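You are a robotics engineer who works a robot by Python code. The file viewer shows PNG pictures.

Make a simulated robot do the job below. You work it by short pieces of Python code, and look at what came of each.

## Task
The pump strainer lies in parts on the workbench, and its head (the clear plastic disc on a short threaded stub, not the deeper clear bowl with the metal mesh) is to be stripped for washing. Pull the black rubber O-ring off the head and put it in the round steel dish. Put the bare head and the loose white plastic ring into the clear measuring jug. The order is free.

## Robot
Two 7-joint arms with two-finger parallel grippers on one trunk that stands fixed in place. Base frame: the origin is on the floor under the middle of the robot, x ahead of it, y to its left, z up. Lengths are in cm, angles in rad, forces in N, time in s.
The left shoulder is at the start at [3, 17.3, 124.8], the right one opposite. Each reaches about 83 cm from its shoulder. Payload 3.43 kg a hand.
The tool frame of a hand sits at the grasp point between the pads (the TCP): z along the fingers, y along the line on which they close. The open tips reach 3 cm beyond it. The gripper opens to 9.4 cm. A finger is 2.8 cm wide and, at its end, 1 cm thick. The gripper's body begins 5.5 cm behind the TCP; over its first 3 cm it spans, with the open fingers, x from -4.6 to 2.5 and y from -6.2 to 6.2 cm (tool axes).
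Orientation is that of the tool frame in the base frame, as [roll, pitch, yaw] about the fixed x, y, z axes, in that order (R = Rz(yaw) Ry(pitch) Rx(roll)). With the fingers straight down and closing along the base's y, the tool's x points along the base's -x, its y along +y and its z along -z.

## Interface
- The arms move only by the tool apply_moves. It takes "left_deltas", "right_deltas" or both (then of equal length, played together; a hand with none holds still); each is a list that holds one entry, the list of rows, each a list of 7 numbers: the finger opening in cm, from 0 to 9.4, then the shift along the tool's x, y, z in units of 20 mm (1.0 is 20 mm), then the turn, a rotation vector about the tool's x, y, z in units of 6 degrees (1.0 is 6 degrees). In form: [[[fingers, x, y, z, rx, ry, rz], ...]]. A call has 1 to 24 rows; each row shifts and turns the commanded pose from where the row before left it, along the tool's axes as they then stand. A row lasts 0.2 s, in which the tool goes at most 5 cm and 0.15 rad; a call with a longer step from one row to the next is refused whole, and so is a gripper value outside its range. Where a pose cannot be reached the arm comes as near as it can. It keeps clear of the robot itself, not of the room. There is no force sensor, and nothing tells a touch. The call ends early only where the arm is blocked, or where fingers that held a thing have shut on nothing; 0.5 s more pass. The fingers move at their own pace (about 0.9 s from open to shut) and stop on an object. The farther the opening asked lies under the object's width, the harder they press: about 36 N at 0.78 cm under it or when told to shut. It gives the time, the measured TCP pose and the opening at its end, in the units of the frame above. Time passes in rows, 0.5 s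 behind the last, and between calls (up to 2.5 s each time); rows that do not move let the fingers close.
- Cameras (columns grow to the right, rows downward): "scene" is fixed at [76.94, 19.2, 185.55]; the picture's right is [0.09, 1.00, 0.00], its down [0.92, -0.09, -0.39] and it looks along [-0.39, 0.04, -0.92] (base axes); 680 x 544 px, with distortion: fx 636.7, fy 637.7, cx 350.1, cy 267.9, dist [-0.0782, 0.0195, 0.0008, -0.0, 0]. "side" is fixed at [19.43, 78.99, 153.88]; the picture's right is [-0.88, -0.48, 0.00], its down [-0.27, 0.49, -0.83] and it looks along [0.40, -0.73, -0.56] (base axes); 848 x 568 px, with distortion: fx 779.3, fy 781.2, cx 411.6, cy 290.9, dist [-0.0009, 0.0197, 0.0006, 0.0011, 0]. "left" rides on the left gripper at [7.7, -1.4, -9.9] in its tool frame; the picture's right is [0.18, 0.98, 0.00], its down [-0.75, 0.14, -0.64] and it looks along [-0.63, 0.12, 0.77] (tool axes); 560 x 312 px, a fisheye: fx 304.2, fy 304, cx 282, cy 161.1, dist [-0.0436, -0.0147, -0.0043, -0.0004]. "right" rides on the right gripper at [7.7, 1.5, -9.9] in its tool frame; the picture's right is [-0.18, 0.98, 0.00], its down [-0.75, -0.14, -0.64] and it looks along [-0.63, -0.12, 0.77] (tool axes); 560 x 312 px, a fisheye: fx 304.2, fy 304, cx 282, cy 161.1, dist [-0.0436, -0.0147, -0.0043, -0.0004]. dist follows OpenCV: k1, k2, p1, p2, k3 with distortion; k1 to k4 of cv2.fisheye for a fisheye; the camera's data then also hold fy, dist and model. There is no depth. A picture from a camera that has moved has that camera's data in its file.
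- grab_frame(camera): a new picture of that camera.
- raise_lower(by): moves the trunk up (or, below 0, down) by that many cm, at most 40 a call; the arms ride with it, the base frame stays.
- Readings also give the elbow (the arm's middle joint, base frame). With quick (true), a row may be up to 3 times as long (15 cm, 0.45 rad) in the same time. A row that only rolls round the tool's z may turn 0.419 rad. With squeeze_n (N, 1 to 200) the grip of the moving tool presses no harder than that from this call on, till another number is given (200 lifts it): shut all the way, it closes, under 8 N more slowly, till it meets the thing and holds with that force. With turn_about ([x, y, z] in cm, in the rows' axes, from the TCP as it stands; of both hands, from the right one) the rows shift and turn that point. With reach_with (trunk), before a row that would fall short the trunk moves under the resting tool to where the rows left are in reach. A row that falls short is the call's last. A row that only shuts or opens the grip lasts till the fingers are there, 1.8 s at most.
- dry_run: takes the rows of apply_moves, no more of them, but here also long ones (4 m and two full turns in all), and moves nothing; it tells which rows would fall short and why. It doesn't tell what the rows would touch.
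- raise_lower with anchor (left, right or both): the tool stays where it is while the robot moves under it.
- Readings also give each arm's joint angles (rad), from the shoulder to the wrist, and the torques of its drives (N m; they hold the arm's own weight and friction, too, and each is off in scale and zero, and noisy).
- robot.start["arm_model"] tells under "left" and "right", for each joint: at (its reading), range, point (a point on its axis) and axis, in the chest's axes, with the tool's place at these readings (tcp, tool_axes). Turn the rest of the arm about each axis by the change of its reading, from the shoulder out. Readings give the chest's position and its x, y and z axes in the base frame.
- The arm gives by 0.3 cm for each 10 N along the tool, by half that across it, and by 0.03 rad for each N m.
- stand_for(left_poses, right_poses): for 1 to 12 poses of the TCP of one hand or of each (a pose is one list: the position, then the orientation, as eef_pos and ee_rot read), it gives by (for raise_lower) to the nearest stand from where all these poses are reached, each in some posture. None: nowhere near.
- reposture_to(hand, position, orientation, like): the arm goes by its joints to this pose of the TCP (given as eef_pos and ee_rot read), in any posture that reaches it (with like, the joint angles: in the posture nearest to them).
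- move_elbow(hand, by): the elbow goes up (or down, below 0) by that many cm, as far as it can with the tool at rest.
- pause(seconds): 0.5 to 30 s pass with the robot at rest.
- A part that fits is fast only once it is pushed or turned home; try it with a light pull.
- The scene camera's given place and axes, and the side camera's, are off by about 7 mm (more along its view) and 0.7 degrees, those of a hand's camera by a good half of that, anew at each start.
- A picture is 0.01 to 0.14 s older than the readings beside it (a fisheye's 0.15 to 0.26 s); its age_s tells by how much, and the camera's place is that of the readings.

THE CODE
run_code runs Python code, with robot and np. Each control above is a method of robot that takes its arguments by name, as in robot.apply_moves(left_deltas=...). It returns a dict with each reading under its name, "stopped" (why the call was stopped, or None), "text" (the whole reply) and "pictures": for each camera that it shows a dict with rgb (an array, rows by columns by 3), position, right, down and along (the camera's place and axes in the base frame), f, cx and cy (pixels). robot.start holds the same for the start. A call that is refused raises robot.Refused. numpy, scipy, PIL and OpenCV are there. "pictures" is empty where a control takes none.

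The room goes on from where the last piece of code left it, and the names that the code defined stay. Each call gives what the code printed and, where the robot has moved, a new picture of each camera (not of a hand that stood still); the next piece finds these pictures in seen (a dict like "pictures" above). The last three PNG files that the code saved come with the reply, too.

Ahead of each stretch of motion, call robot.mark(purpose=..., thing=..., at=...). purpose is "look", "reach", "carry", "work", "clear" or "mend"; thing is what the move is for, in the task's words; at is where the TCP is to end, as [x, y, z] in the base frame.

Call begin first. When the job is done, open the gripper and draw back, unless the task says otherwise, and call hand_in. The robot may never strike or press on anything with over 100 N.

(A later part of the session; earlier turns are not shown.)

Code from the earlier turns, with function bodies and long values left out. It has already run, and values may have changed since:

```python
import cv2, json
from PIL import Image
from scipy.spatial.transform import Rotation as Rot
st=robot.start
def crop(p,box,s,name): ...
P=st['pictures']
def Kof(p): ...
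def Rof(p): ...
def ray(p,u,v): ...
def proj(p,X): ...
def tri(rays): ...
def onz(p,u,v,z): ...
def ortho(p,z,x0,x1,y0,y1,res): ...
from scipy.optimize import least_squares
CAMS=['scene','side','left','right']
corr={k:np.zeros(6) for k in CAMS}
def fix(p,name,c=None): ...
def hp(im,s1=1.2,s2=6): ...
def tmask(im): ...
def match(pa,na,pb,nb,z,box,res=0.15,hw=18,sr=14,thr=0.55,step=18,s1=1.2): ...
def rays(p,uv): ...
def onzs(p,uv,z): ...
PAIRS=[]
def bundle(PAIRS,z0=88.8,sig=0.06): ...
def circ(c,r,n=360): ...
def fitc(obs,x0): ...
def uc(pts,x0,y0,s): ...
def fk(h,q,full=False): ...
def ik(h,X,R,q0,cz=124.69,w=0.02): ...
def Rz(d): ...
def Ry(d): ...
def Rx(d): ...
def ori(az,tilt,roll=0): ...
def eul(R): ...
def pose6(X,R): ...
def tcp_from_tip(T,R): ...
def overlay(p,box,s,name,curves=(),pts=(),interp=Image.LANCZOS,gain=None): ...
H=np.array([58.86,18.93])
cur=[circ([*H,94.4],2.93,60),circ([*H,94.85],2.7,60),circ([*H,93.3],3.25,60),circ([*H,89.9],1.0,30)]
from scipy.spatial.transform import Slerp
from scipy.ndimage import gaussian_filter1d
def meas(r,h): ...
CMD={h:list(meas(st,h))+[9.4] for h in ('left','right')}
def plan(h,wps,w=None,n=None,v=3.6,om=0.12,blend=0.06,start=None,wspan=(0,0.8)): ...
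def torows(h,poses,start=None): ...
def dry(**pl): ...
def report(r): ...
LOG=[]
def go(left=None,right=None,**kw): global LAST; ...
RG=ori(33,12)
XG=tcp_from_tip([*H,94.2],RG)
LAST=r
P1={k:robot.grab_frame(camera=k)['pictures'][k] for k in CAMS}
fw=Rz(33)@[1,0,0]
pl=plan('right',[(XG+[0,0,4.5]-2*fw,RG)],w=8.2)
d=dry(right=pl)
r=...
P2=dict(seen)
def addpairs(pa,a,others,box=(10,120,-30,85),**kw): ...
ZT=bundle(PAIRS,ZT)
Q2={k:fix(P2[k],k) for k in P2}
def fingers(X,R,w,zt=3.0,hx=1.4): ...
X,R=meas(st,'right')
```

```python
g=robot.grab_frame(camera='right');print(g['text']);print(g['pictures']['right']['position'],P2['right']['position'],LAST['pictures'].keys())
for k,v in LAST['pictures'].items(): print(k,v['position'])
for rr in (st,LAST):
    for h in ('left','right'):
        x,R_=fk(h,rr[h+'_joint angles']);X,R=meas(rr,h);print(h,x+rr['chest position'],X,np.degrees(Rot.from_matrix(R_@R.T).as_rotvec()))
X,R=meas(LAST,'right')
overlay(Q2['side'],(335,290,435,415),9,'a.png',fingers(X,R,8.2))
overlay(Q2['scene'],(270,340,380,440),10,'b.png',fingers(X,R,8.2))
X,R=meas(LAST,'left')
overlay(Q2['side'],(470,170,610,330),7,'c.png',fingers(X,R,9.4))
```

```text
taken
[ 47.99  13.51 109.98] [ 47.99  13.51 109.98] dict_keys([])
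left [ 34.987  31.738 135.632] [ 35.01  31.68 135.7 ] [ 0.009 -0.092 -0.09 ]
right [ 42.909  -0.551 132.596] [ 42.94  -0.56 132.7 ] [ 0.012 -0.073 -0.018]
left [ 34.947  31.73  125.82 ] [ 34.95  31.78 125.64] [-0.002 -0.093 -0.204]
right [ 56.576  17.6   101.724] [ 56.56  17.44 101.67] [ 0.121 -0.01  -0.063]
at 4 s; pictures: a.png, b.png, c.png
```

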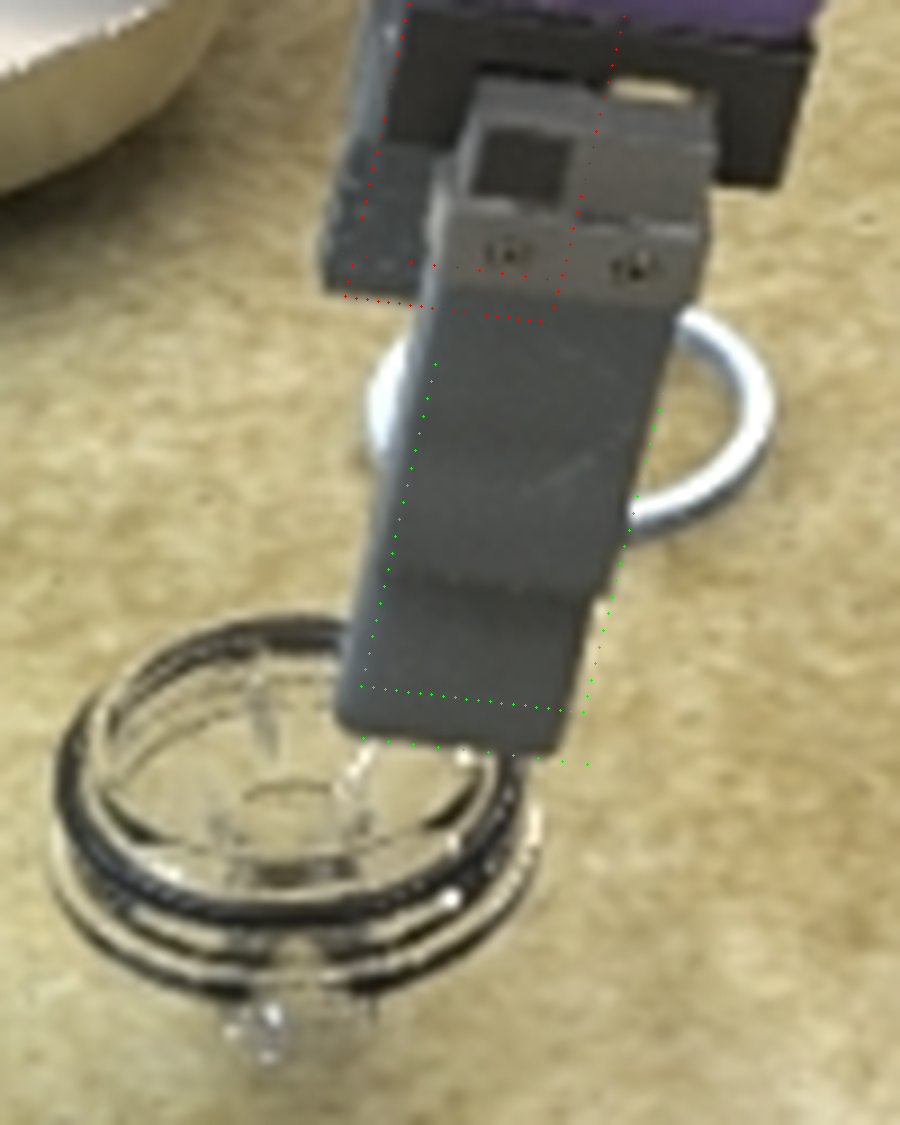

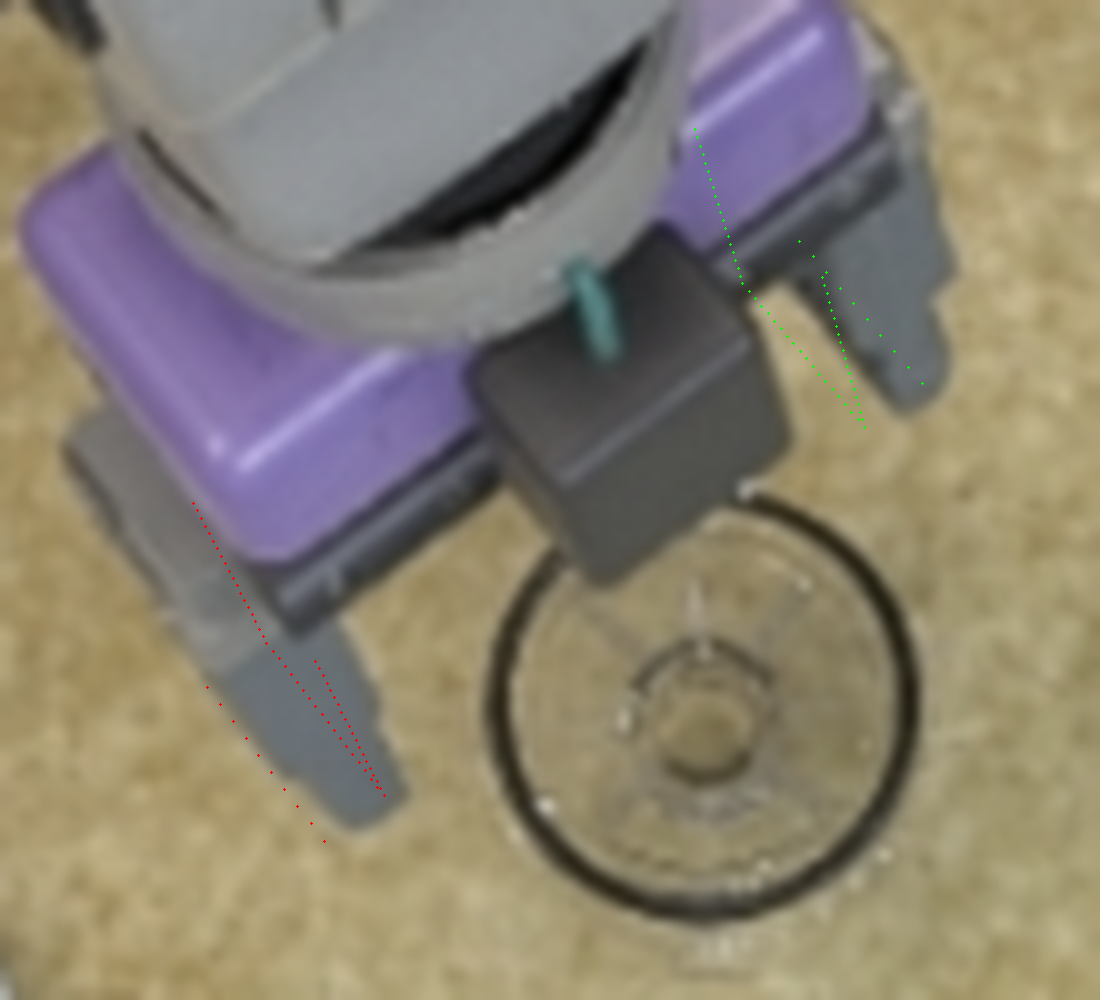

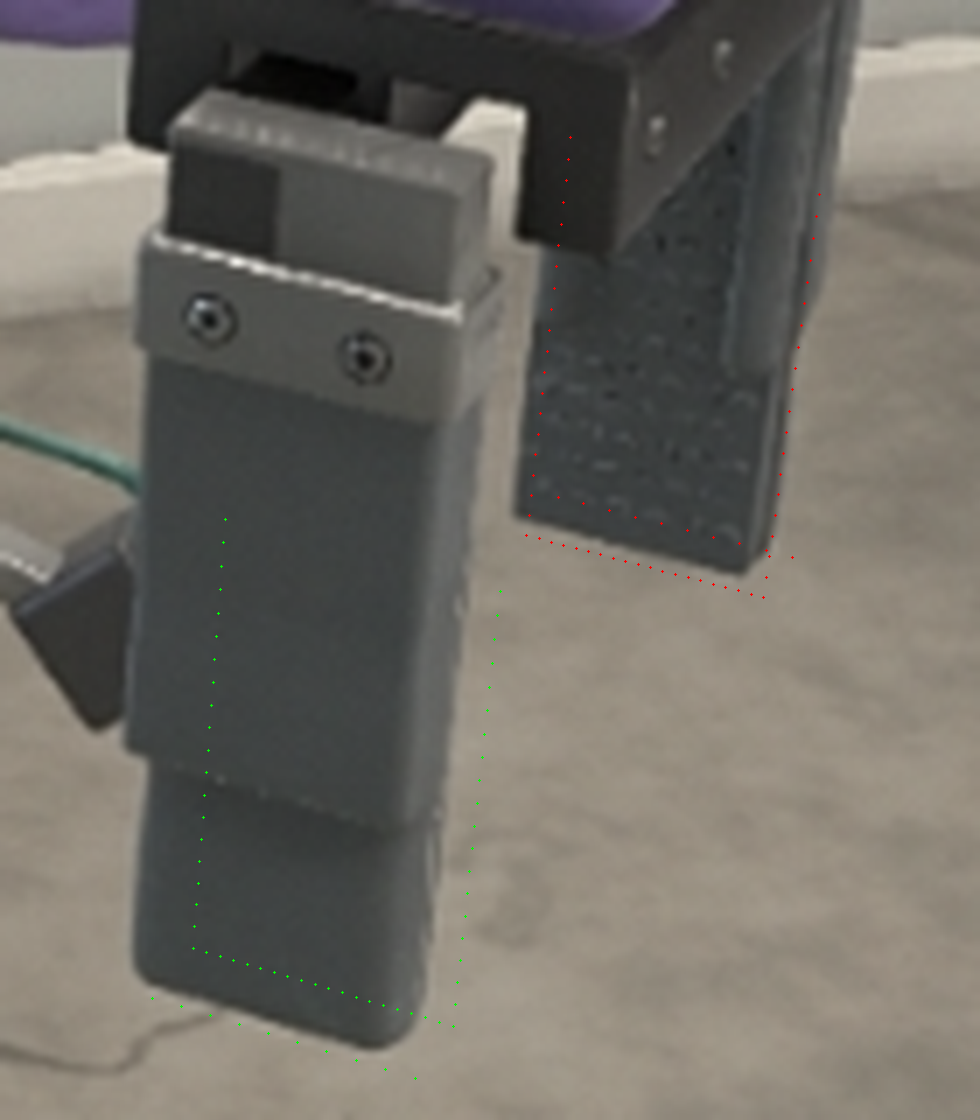

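```python
def tile(items,name,s=10,h=20,cols=4):
    ims=[]
    for p,(u,v) in items:
        u0,v0=int(round(u))-h,int(round(v))-h
        im=Image.fromarray(np.asarray(p['rgb']).astype(np.uint8)).crop((u0,v0,u0+2*h,v0+2*h)).resize((2*h*s,2*h*s),Image.BICUBIC)
        a=np.array(im);cv2.drawMarker(a,(int((u+.5-u0)*s),int((v+.5-v0)*s)),(255,0,0),cv2.MARKER_CROSS,12,1)
        cv2.putText(a,'%d: %.1f %.1f'%(len(ims),u,v),(4,16),0,0.55,(255,255,0),1);ims.append(a)
    while len(ims)%cols: ims.append(ims[0]*0)
    Image.fromarray(np.vstack([np.hstack(ims[i:i+cols]) for i in range(0,len(ims),cols)])).save(name)
R2=LAST
# (picture, cam, reading, hand, sx, sy, uv)
FO=[(P2['right'],'right',R2,'right',1,-1,uc([(237,261)],150,60,5)[0]),(P2['right'],'right',R2,'right',-1,-1,uc([(310,452)],150,60,5)[0]),
(P2['right'],'right',R2,'right',1,1,uc([(1037,126)],150,60,5)[0]),(P2['right'],'right',R2,'right',-1,1,uc([(1052,358)],150,60,5)[0]),
(P['right'],'right',st,'right',1,-1,uc([(557,342)],0,0,3)[0]),(P['right'],'right',st,'right',-1,-1,uc([(607,457)],0,0,3)[0]),
(P['right'],'right',st,'right',1,1,uc([(1109,252)],0,0,3)[0]),(P['right'],'right',st,'right',-1,1,uc([(1112,385)],0,0,3)[0]),
(P['left'],'left',st,'left',1,-1,uc([(545,224)],0,0,3)[0]),(P['left'],'left',st,'left',-1,-1,uc([(544,362)],0,0,3)[0]),
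(P['left'],'left',st,'left',1,1,uc([(1131,318)],0,0,3)[0]),(P['left'],'left',st,'left',-1,1,uc([(1081,444)],0,0,3)[0]),
(P2['side'],'side',R2,'right',-1,-1,uc([(321,288)],335,290,9)[0]),(P2['side'],'side',R2,'left',-1,-1,uc([(515,516)],470,170,7)[0]),(P2['side'],'side',R2,'left',1,-1,uc([(745,575)],470,170,7)[0]),
(P2['scene'],'scene',R2,'right',-1,-1,uc([(408,800)],270,340,10)[0]),(P2['scene'],'scene',R2,'right',-1,1,uc([(900,417)],270,340,10)[0]),
(P['side'],'side',st,'left',-1,-1,np.array([556.,123])),(P['side'],'side',st,'left',1,-1,np.array([593.,130])),
(P['scene'],'scene',st,'left',-1,-1,np.array([392.,107])),(P['scene'],'scene',st,'left',-1,1,np.array([486.,101])),
(P['scene'],'scene',st,'right',-1,-1,np.array([80.,214])),(P['scene'],'scene',st,'right',-1,1,np.array([177.,208])),
(P2['scene'],'scene',R2,'left',-1,-1,np.array([389.,161])),(P2['scene'],'scene',R2,'left',-1,1,np.array([470.,156]))]
tile([(f[0],f[6]) for f in FO],'a.png',s=10,h=13,cols=5)
```

```text
at 4 s; pictures: a.png
```

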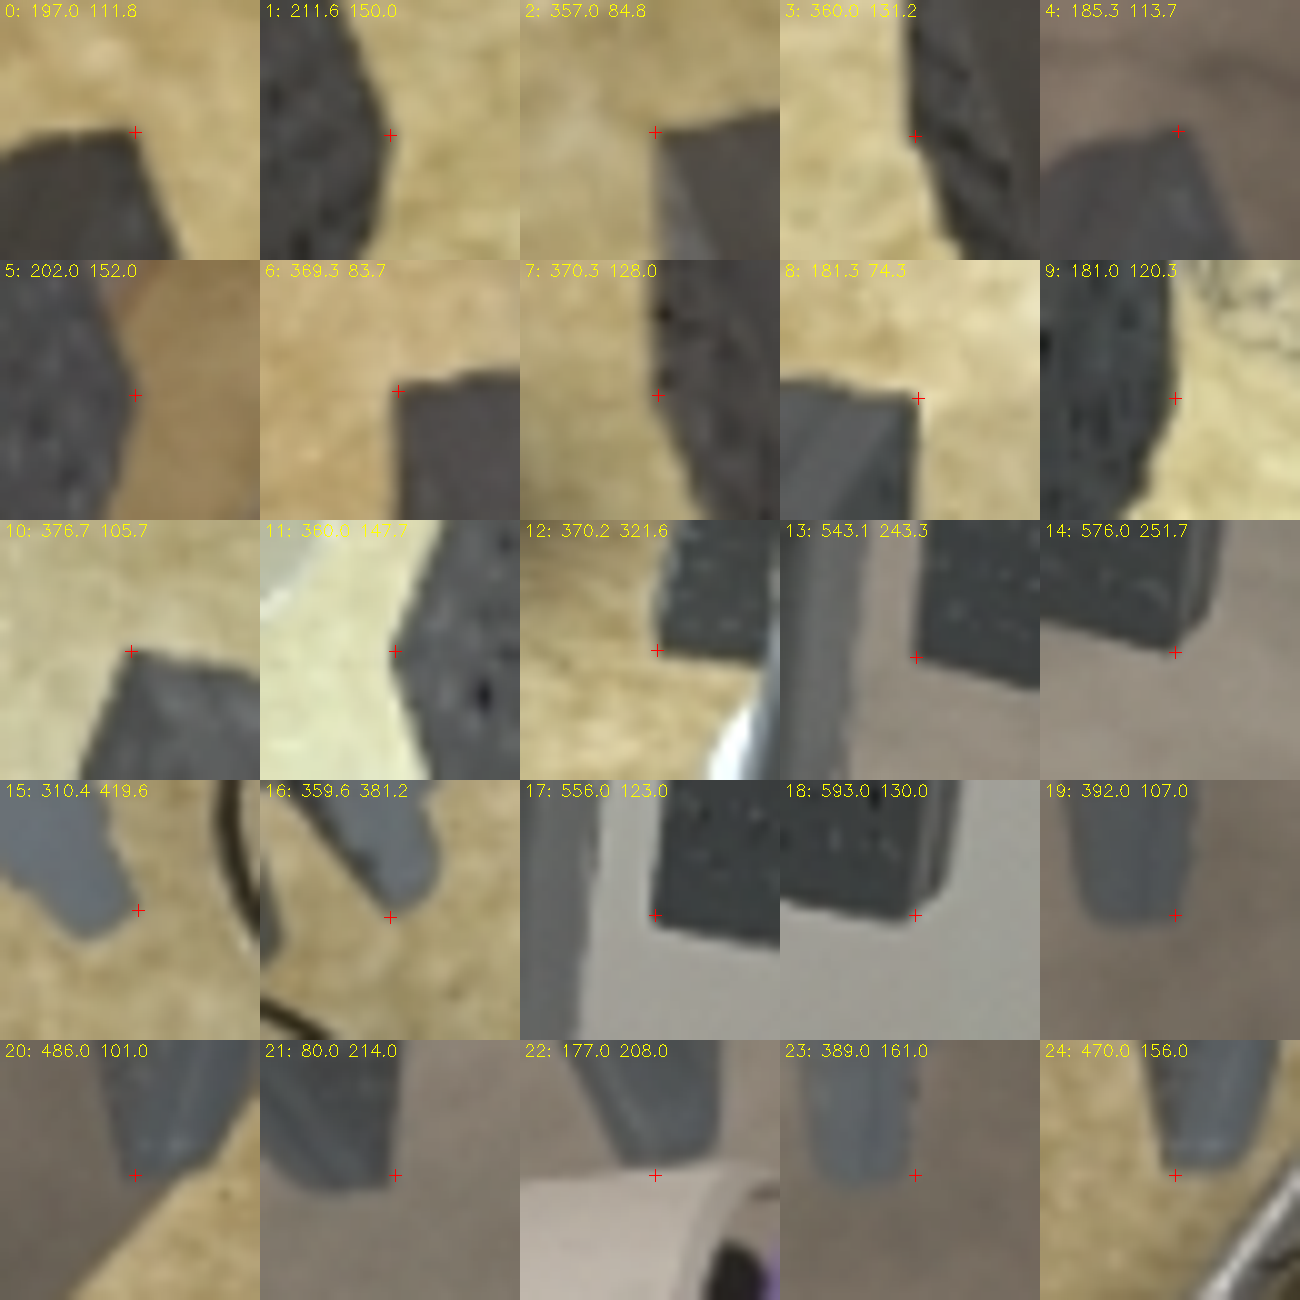

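```python
adj={4:(0.4,-0.3),6:(-0.2,-0.4),17:(-0.4,0.7),18:(-0.3,1.0),19:(0.4,1.2),20:(-1.2,0.7),21:(-0.6,1.2),22:(-3.2,-0.6),23:(-0.6,1.0),24:(-1.1,-0.2)}
FO=[f[:6]+(f[6]+np.array(adj.get(i,(0,0))),) for i,f in enumerate(FO)]
def best(r,h):
    x,R_=fk(h,r[h+'_joint angles']);X,R=meas(r,h)
    x=x+[0,0,r['chest position'][2]]
    return (x+X)/2,Rot.from_matrix([R_,R]).mean().as_matrix()
MOUNT={}
for h,sy in (('left',-1),('right',1)):
    Rm=np.array([[-0.1835*sy,0.983,0],[-0.7525,-0.141*sy,-0.6433],[-0.6325,-0.1178*sy,0.766]]);u,_,vt=np.linalg.svd(Rm)
    MOUNT[h]=(np.array([7.72,1.45*sy,-9.9]),u@vt)
def handcam(p,h,X,R,c=None):
    q=dict(p);q['position']=X+R@MOUNT[h][0];q['right'],q['down'],q['along']=MOUNT[h][1]@R.T;return fix(q,h,c)
def from_pic(p,h):
    u,_,vt=np.linalg.svd(Rof(p));R=(u@vt).T@MOUNT[h][1];return np.array(p['position'])-R@MOUNT[h][0],R
def mix(a,b,w=1/3): return a[0]*(1-w)+b[0]*w,Rot.from_matrix([a[1],b[1]]).mean([1-w,w]).as_matrix()
FR={('left',0):mix(best(st,'left'),from_pic(P['left'],'left')),('right',0):mix(best(st,'right'),from_pic(P['right'],'right')),
 ('left',2):mix(best(R2,'left'),from_pic(P2['left'],'left')),('right',2):mix(best(R2,'right'),from_pic(P2['right'],'right')),
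 ('right',1):mix((np.array([42.91,-0.62,122.7]),meas(st,'right')[1]),from_pic(P1['right'],'right'))}
for k,v in FR.items(): print(k,v[0])
KEY={id(P['left']):('left',0),id(P['right']):('right',0),id(P2['left']):('left',2),id(P2['right']):('right',2),id(P1['right']):('right',1)}
RK={id(st):0,id(R2):2}
ORO=[(P2['right'],'right',uc([(158,590),(176,490),(222,405),(300,342),(420,288),(560,270),(700,293),(820,360),(900,440),(941,560),(926,660),(175,680)],225,30,9)),
(P['scene'],'scene',uc([(163,455),(450,166),(740,450),(455,742),(247,660),(655,250),(247,252),(655,659)],308,378,14)),
(P['side'],'side',uc([(176,450),(867,450),(520,651),(230,560),(340,625),(700,622),(810,552),(850,365),(192,375)],330,345,14))]
def raycirc(p,uv,c,r):
    d=rays(p,uv);o=np.array(p['position']);X=o+d*((c[2]-o[2])/d[:,2])[:,None]
    v=X[:,:2]-c[:2];n=v/np.linalg.norm(v,axis=1)[:,None];Pc=np.c_[c[:2]+r*n,np.full(len(n),c[2])];t=np.c_[-n[:,1],n[:,0],0*n[:,0]]
    m=np.cross(d,t);m/=np.linalg.norm(m,axis=1)[:,None];return ((Pc-o)*m).sum(1)
def bundle2():
    keys=list(FR);nk=len(keys)
    sg={'scene':[.5,.5,.9,.008,.008,.008],'side':[.5,.5,.9,.008,.008,.008],'left':[.25,.25,.45,.0045,.0045,.0045],'right':[.25,.25,.45,.0045,.0045,.0045]}
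    def unpack(x):
        c={k:x[6*i:6*i+6] for i,k in enumerate(CAMS)}
        fr={k:(FR[k][0]+x[31+6*i:34+6*i],Rot.from_rotvec(x[34+6*i:37+6*i]).as_matrix()@FR[k][1]) for i,k in enumerate(keys)}
        return c,fr
    def f(x,show=False):
        c,fr=unpack(x);z,hx,zt=x[24:27];oc=x[27:30];orr=x[30];r=[]
        cam=lambda p,n: handcam(p,n,*fr[KEY[id(p)]],c[n]) if n in MOUNT else fix(p,n,c[n])
        for pa,a,pb,b,M in PAIRS:
            d=((onzs(cam(pa,a),M[:,:2],z)-onzs(cam(pb,b),M[:,2:4],z))[:,:2]/0.06).ravel()
            r.append(np.sign(d)*np.sqrt(2*np.log1p(d*d/2)))
            if show: print(a,b,round(np.median(np.abs(d))*0.06,3),end='; ')
        for p,n,rd,h,sx,sy,uv in FO:
            X,R=fr[(h,RK[id(rd)])];e=proj(cam(p,n),X+R@[sx*hx,sy*rd[h+'_width']/2,zt])[0]-uv;r.append(e/0.6)
            if show: print(n,e.round(1),end='; ')
        for p,n,uv in ORO:
            e=raycirc(cam(p,n),uv,oc,orr);r.append(e/0.04)
            if show: print('\n',n,e)
        for k in CAMS: r.append(c[k]/sg[k])
        r.append([(hx-1.38)/0.06,(zt-3)/0.04]);r.append(x[31:]/np.tile([.06]*3+[.001]*3,nk))
        return np.concatenate(r)
    x0=np.r_[np.concatenate([corr[k] for k in CAMS]),90,1.38,3,58.86,18.93,94.4,2.93,np.zeros(6*nk)]
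    s=least_squares(f,x0,x_scale=np.r_[np.tile([1,1,1,.01,.01,.01],4),np.ones(7),np.tile([1,1,1,.01,.01,.01],nk)])
    sd=np.sqrt(np.diag(np.linalg.inv(s.jac.T@s.jac)));f(s.x,True);c,fr=unpack(s.x)
    for k in CAMS: corr[k]=c[k];print(k,c[k])
    print(s.x[24:31],sd[24:31]);print(s.x[31:].reshape(-1,6))
    return s.x[24:31],fr
sol,FRS=bundle2()
```

```text
('left', 0) [ 35.012  31.669 135.728]
('right', 0) [ 42.929  -0.573 132.644]
('left', 2) [ 34.93   31.717 125.798]
('right', 2) [ 56.668  17.488 101.746]
('right', 1) [ 42.9    -0.617 122.78 ]
scene side 0.005; scene left 0.009; scene right 0.008; side left 0.008; side right 0.011; left right 0.01; right scene 0.011; right side 0.011; right right 0.018; right scene 0.005; right side 0.006; left scene 0.006; left side 0.005; right [-0.  -0.6]; right [1.1 1.1]; right [-0.7  0.3]; right [-1.3 -1.6]; right [ 1. -0.]; right [1.1 0.7]; right [-1.2  0.5]; right [-1.   0.2]; left [ 0.9 -0.3]; left [0.9 1.4]; left [-0.8 -0.6]; left [-1.2  0.2]; side [ 1.1 -0.1]; side [-0.   0.2]; side [0.1 0.3]; scene [ 0.  -1.5]; scene [-0.7 -0.1]; side [ 0.7 -0.3]; side [ 0.  -0.6]; scene [ 1.3 -1.1]; scene [ 0.1 -0.6]; scene [ 0.6 -0.1]; scene [-0.1 -0.1]; scene [ 0.4 -0.8]; scene [ 0.2 -0.2]; 
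 right [ 0.024  0.014 -0.035 -0.014 -0.011  0.002  0.02   0.065  0.03  -0.013
 -0.052 -0.002]

 scene [-0.007 -0.006 -0.002  0.007 -0.011  0.004 -0.008 -0.009]

 side [ 0.006 -0.024  0.026  0.004  0.014 -0.041 -0.041  0.046  0.008]
scene [-0.252 -0.145  0.847 -0.01   0.003  0.006]
side [ 0.144 -0.063  0.417 -0.004  0.004  0.002]
left [ 0.329  0.092  0.424  0.001  0.004 -0.002]
right [ 0.129 -0.179 -0.662  0.003 -0.001  0.002]
[90.033  1.354  2.989 58.688 19.071 94.567  2.911] [0.071 0.009 0.039 0.043 0.038 0.07  0.01 ]
[[-0.01  -0.066 -0.077  0.     0.    -0.   ]
 [ 0.013  0.055  0.036 -0.    -0.     0.   ]
 [ 0.07  -0.064 -0.075 -0.    -0.     0.   ]
 [-0.139 -0.018  0.115 -0.     0.001 -0.   ]
 [ 0.07   0.099  0.003  0.    -0.001 -0.   ]]
at 4 s; pictures: none, as the robot has not moved
```

```python
ZT=sol[0];OC=sol[3:6];H=OC[:2].copy()
cr=handcam(P2['right'],'right',*FRS[('right',2)]);Q={k:fix(P[k],k) for k in ('scene','side')}
cur=[circ(OC,2.91,90),circ([*H,95.2],2.72,90),circ([*H,93.45],3.22,90),circ([*H,93.95],3.22,90),circ([*H,90],1.0,40)]
overlay(cr,(225,30,345,140),9,'a.png',cur)
overlay(Q['side'],(330,345,405,420),14,'b.png',cur)
# flange outline fit
obs=[(cr,uc([(170,325),(240,255),(330,188),(450,147),(560,138),(680,158),(800,207),(900,297),(940,375)],225,30,9)),(Q['side'],uc([(143,560),(165,640),(230,715),(320,765),(400,785),(660,775),(760,738),(860,655),(912,530)],330,345,14))]
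s=least_squares(lambda x:np.concatenate([raycirc(p,uv,np.r_[H,x[0]],x[1]) for p,uv in obs]),[93.4,3.2]);print(s.x,s.fun)
for uv in uc([(655,122),(835,188),(118,325),(72,462),(160,335),(110,462)],225,30,9):
    for z in (93.5,93.9):
        X=onz(cr,*uv,z);d=X[:2]-H;print(z,round(np.linalg.norm(d),2),round(np.degrees(np.arctan2(d[1],d[0]))),end=' | ')
    print()
```

```text
[93.325  3.243] [-0.004  0.041 -0.011 -0.019 -0.013  0.015  0.004  0.005  0.018 -0.001
  0.002 -0.008 -0.014  0.008  0.007 -0.012  0.012 -0.032]
93.5 3.56 -170 | 93.9 3.78 -169 | 
93.5 3.58 167 | 93.9 3.74 170 | 
93.5 3.63 -99 | 93.9 3.73 -103 | 
93.5 3.62 -78 | 93.9 3.62 -82 | 
93.5 3.31 -100 | 93.9 3.43 -104 | 
93.5 3.33 -78 | 93.9 3.35 -83 |
at 4 s; pictures: a.png, b.png
```

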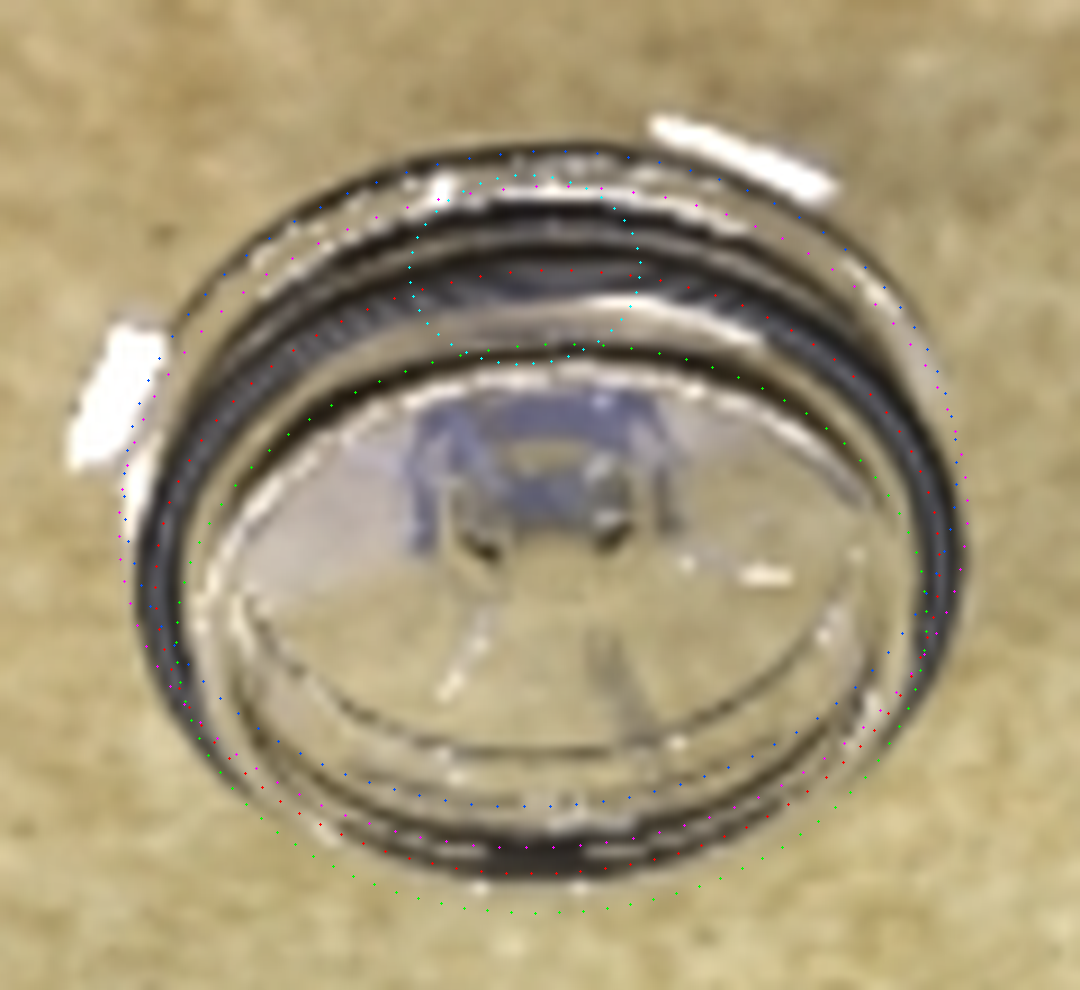

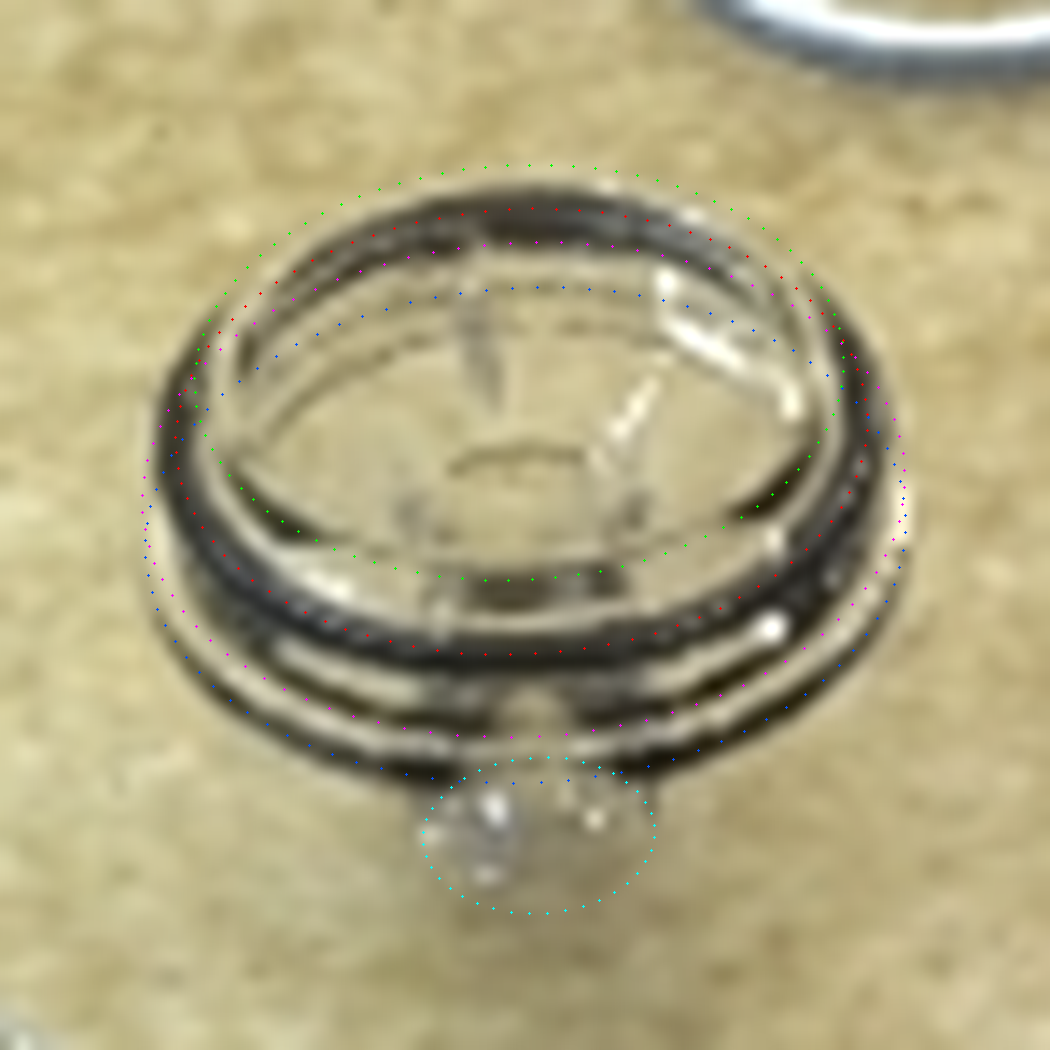

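```python
CMD['right'][0],CMD['right'][1]=FRS[('right',2)]
CMD['left'][0],CMD['left'][1]=FRS[('left',2)]
XG=tcp_from_tip(np.array([*H,94.35])+0.2*fw,RG)
robot.mark(purpose='reach',thing='black rubber O-ring on the head',at=[float(a) for a in XG])
pl=plan('right',[(XG+[0,0,2.0],RG),(XG,RG)],w=7.5,v=1.3,blend=0.12)
d=dry(right=pl)
if 'every row' in d['text']: r=go(right=pl)
def snap(): return {k:robot.grab_frame(camera=k)['pictures'][k] for k in CAMS}
P3=snap();R3=LAST
X,R=mix(best(R3,'right'),from_pic(P3['right'],'right'));print(X,XG)
cr=handcam(P3['right'],'right',X,R)
cur=[circ(OC,2.91,90),circ([*H,93.33],3.24,90),circ([*H,93.9],3.24,90)]
overlay(cr,(190,60,380,200),6,'a.png',cur+fingers(X,R,7.5,hx=1.35))
overlay(fix(P3['side'],'side'),(325,320,415,425),10,'b.png',cur+fingers(X,R,7.5,hx=1.35))
```

```text
every row is in reach
t 6.0 stopped None chest [-0.07, 0.05, 114.88]
left [ 34.95  31.78 125.64] err [-0.05   0.127 -0.084] [0.014 0.02  0.088] tip [ 34.95   31.782 122.64 ] w 9.39
   q [0.115, -0.042, 0.03, 1.662, -0.349, 1.494, -0.065] tau [-2.82, -6.47, 2.23, -5.91, 0.05, 0.03, -0.06] elbow [5.29, 28.62, 145.15]
right [58.55 19.06 97.03] err [ 0.218  0.219 -0.254] [-0.104 -0.106  0.292] tip [59.077 19.397 94.096] w 7.48
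   q [-0.627, 1.529, -0.312, 0.429, 0.019, 1.175, -0.003] tau [-5.8, -19.13, 0.17, -6.54, 0.01, -0.3, 0.04] elbow [29.76, 0.26, 119.32]
[58.487 18.978 97.12 ] [58.332 18.841 97.284]
at 6 s; pictures: scene, right, side, a.png, b.png
```

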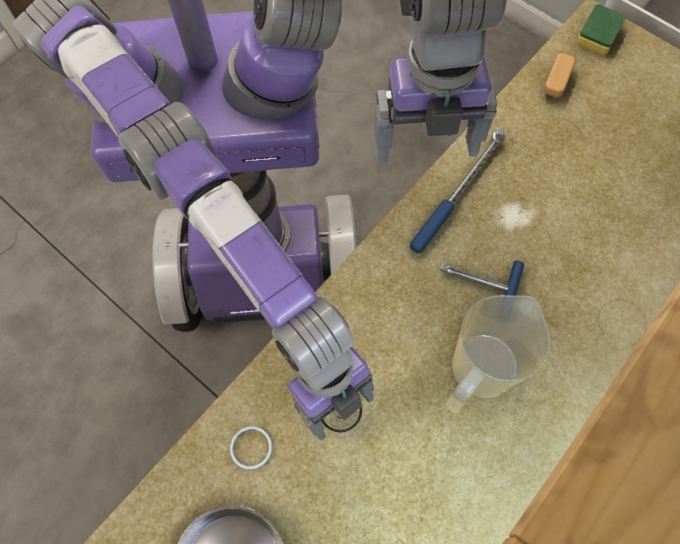

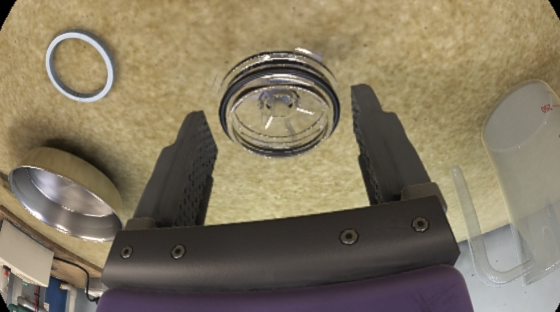

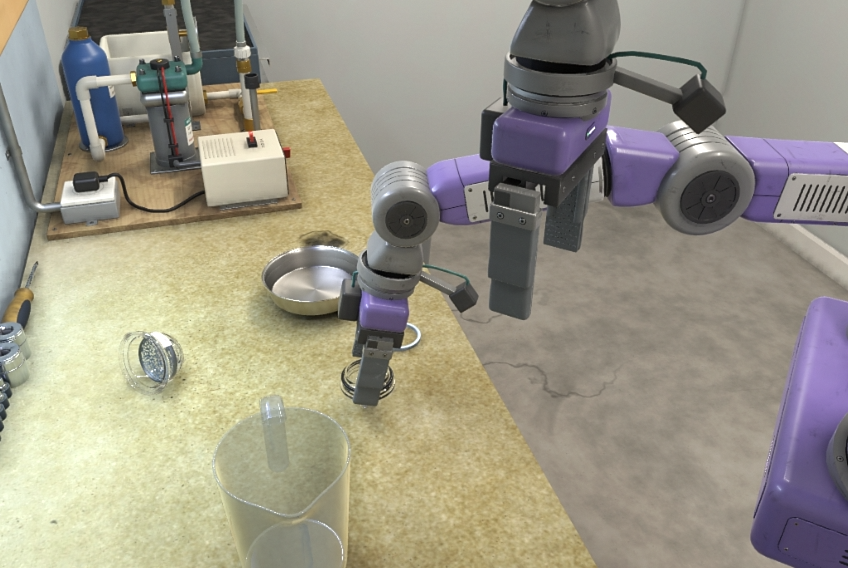

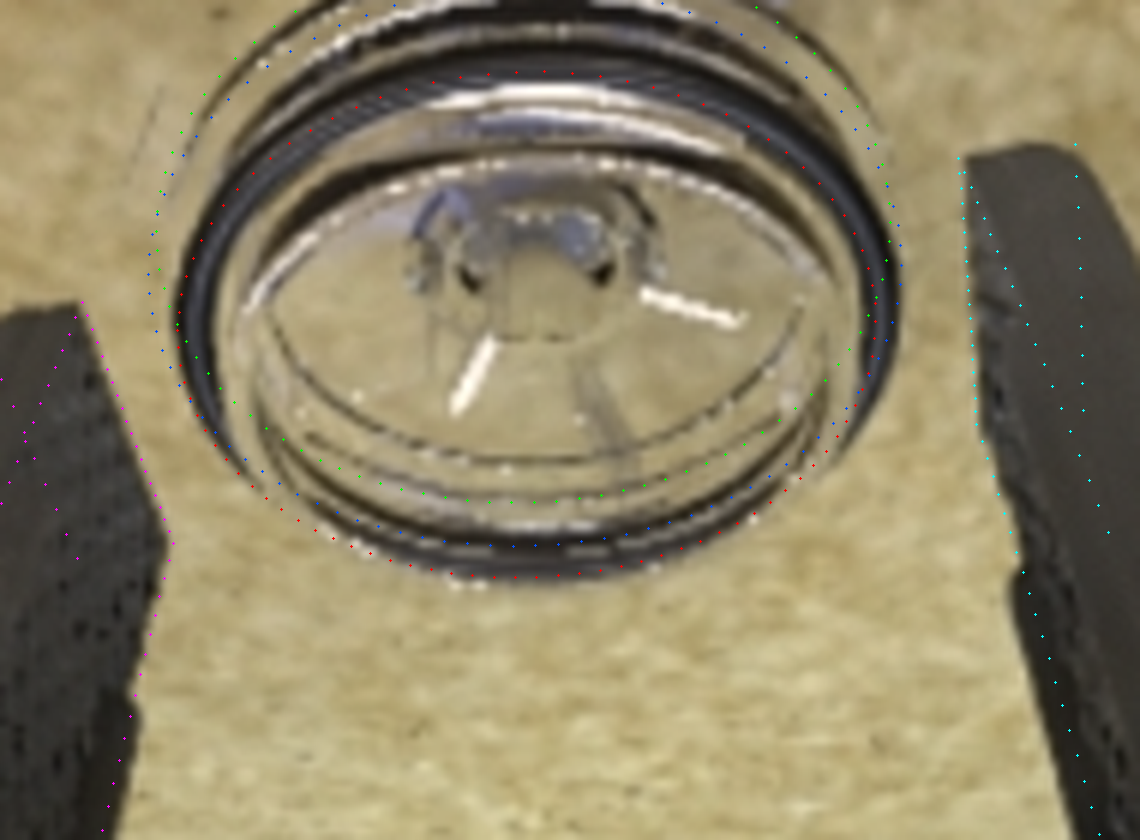

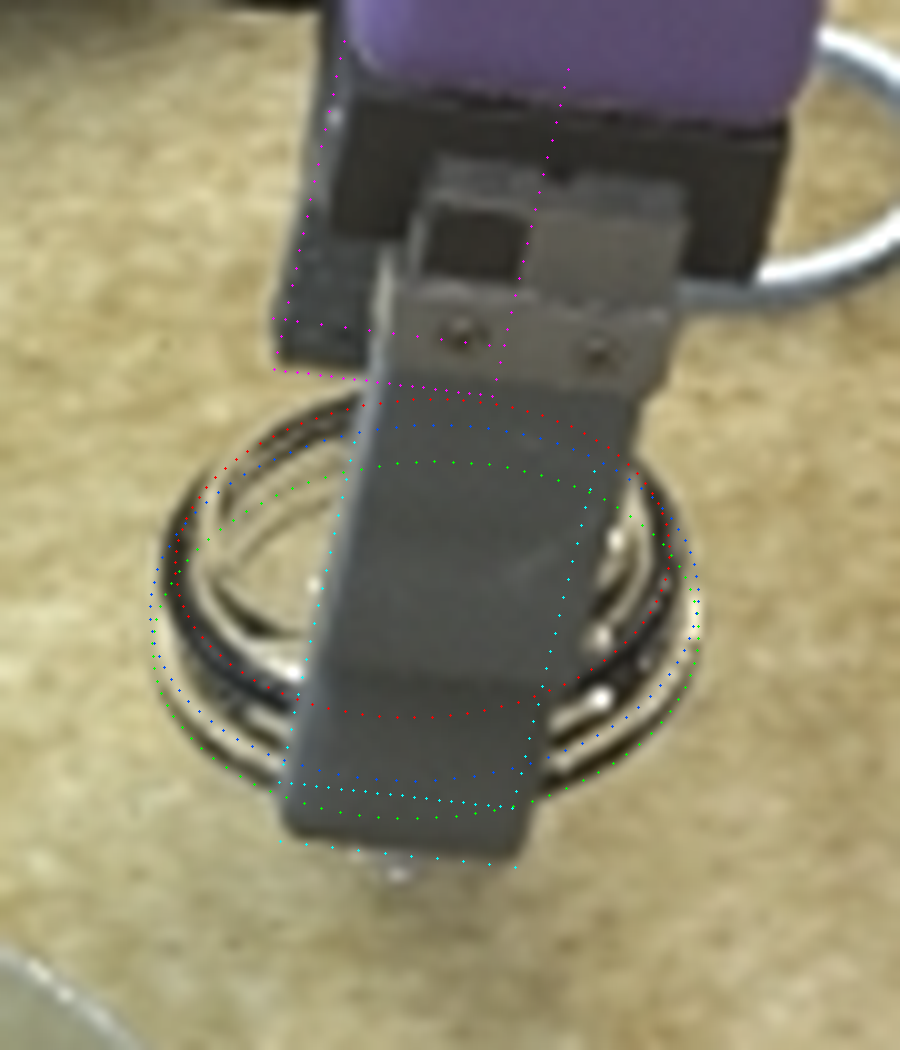

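```python
uv=uc([(196,320),(215,235),(270,155),(370,90),(540,58),(700,88),(800,160),(860,235),(881,310),(870,400),(203,400)],190,60,6)
s=least_squares(lambda x:raycirc(cr,uv,x,2.91),OC);print(s.x,s.x-OC,s.fun)
tip=X+3*R[:,2];d=s.x-tip;print('ring rel tip: fwd, lat, up',d@fw,d@R[:,1],d[2],' tool',R.T@(s.x-X))
# pose of the hand from the bench texture
def pose_from_table(p,h,X,R,refs,hw=12,step=12):
    ob=[]
    for pb,b in refs:
        q=dict(p);q['position']=X+R@MOUNT[h][0];q['right'],q['down'],q['along']=MOUNT[h][1]@R.T
        M=match(q,h,pb,b,ZT,(10,120,-30,85),thr=0.8,sr=8,hw=hw,step=step)
        if len(M): ob.append((M[:,:2],onzs(fix(pb,b),M[:,2:4],ZT)))
    a=np.vstack([o[0] for o in ob]);W=np.vstack([o[1] for o in ob])
    f=lambda x:np.r_[((onzs(handcam(p,h,X+x[:3],Rot.from_rotvec(x[3:]).as_matrix()@R),a,ZT)-W)[:,:2]/0.03).ravel(),x[:3]/0.15,x[3:]/0.002]
    s=least_squares(f,np.zeros(6),loss='soft_l1');print('n',len(a),'dx',s.x,'med',np.median(np.abs(s.fun))*0.03)
    return X+s.x[:3],Rot.from_rotvec(s.x[3:]).as_matrix()@R
REFS=[(P['scene'],'scene'),(P['side'],'side')]
Xt,Rt=pose_from_table(P3['right'],'right',X,R,REFS);print('tip',Xt+3*Rt[:,2],'ring in tool',Rt.T@(OC-Xt))
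```

```text
[58.666 19.153 94.448] [-0.021  0.081 -0.119] [ 0.058  0.029 -0.027 -0.053 -0.04  -0.02   0.069  0.048  0.014 -0.075
 -0.018]
ring rel tip: fwd, lat, up -0.3774171239427435 0.05652686315475976 0.2628721232100162  tool [0.314 0.057 2.664]
n 38 dx [-0.044 -0.095  0.216 -0.001  0.    -0.   ] med 0.007577115881319152
tip [58.969 19.214 94.401] ring in tool [0.272 0.034 2.772]
at 6 s; pictures: none, as the robot has not moved
```

```python
def hold(h,w,n=1): return [(CMD[h][0],CMD[h][1],w)]*n
r=go(right=hold('right',5.4,2),squeeze_n=15)
P4=snap();R4=LAST
X,R=Xt,Rt
cr=handcam(P4['right'],'right',X,R)
overlay(cr,(190,40,380,180),6,'a.png',cur+fingers(X,R,r['right_width'],hx=1.35))
overlay(fix(P4['side'],'side'),(325,320,415,425),10,'b.png',cur)
```

```text
t 7.6 stopped None chest [-0.06, 0.05, 114.88]
left [ 34.96  31.78 125.63] err [-0.04   0.127 -0.094] [0.014 0.02  0.088] tip [ 34.96   31.782 122.63 ] w 9.39
   q [0.115, -0.042, 0.03, 1.662, -0.349, 1.494, -0.063] tau [-2.95, -6.67, 2.35, -6.01, 0.07, 0.03, -0.09] elbow [5.29, 28.62, 145.15]
right [58.47 18.95 97.01] err [ 0.138  0.109 -0.274] [ 0.358 -0.284  0.182] tip [59.007 19.31  94.08 ] w 6.09
   q [-0.63, 1.511, -0.309, 0.463, 0.021, 1.152, -0.005] tau [-5.91, -18.63, 0.23, -6.49, 0.03, -0.3, -0.02] elbow [29.9, 0.53, 119.68]
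at 8 s; pictures: scene, right, side, a.png, b.png
```

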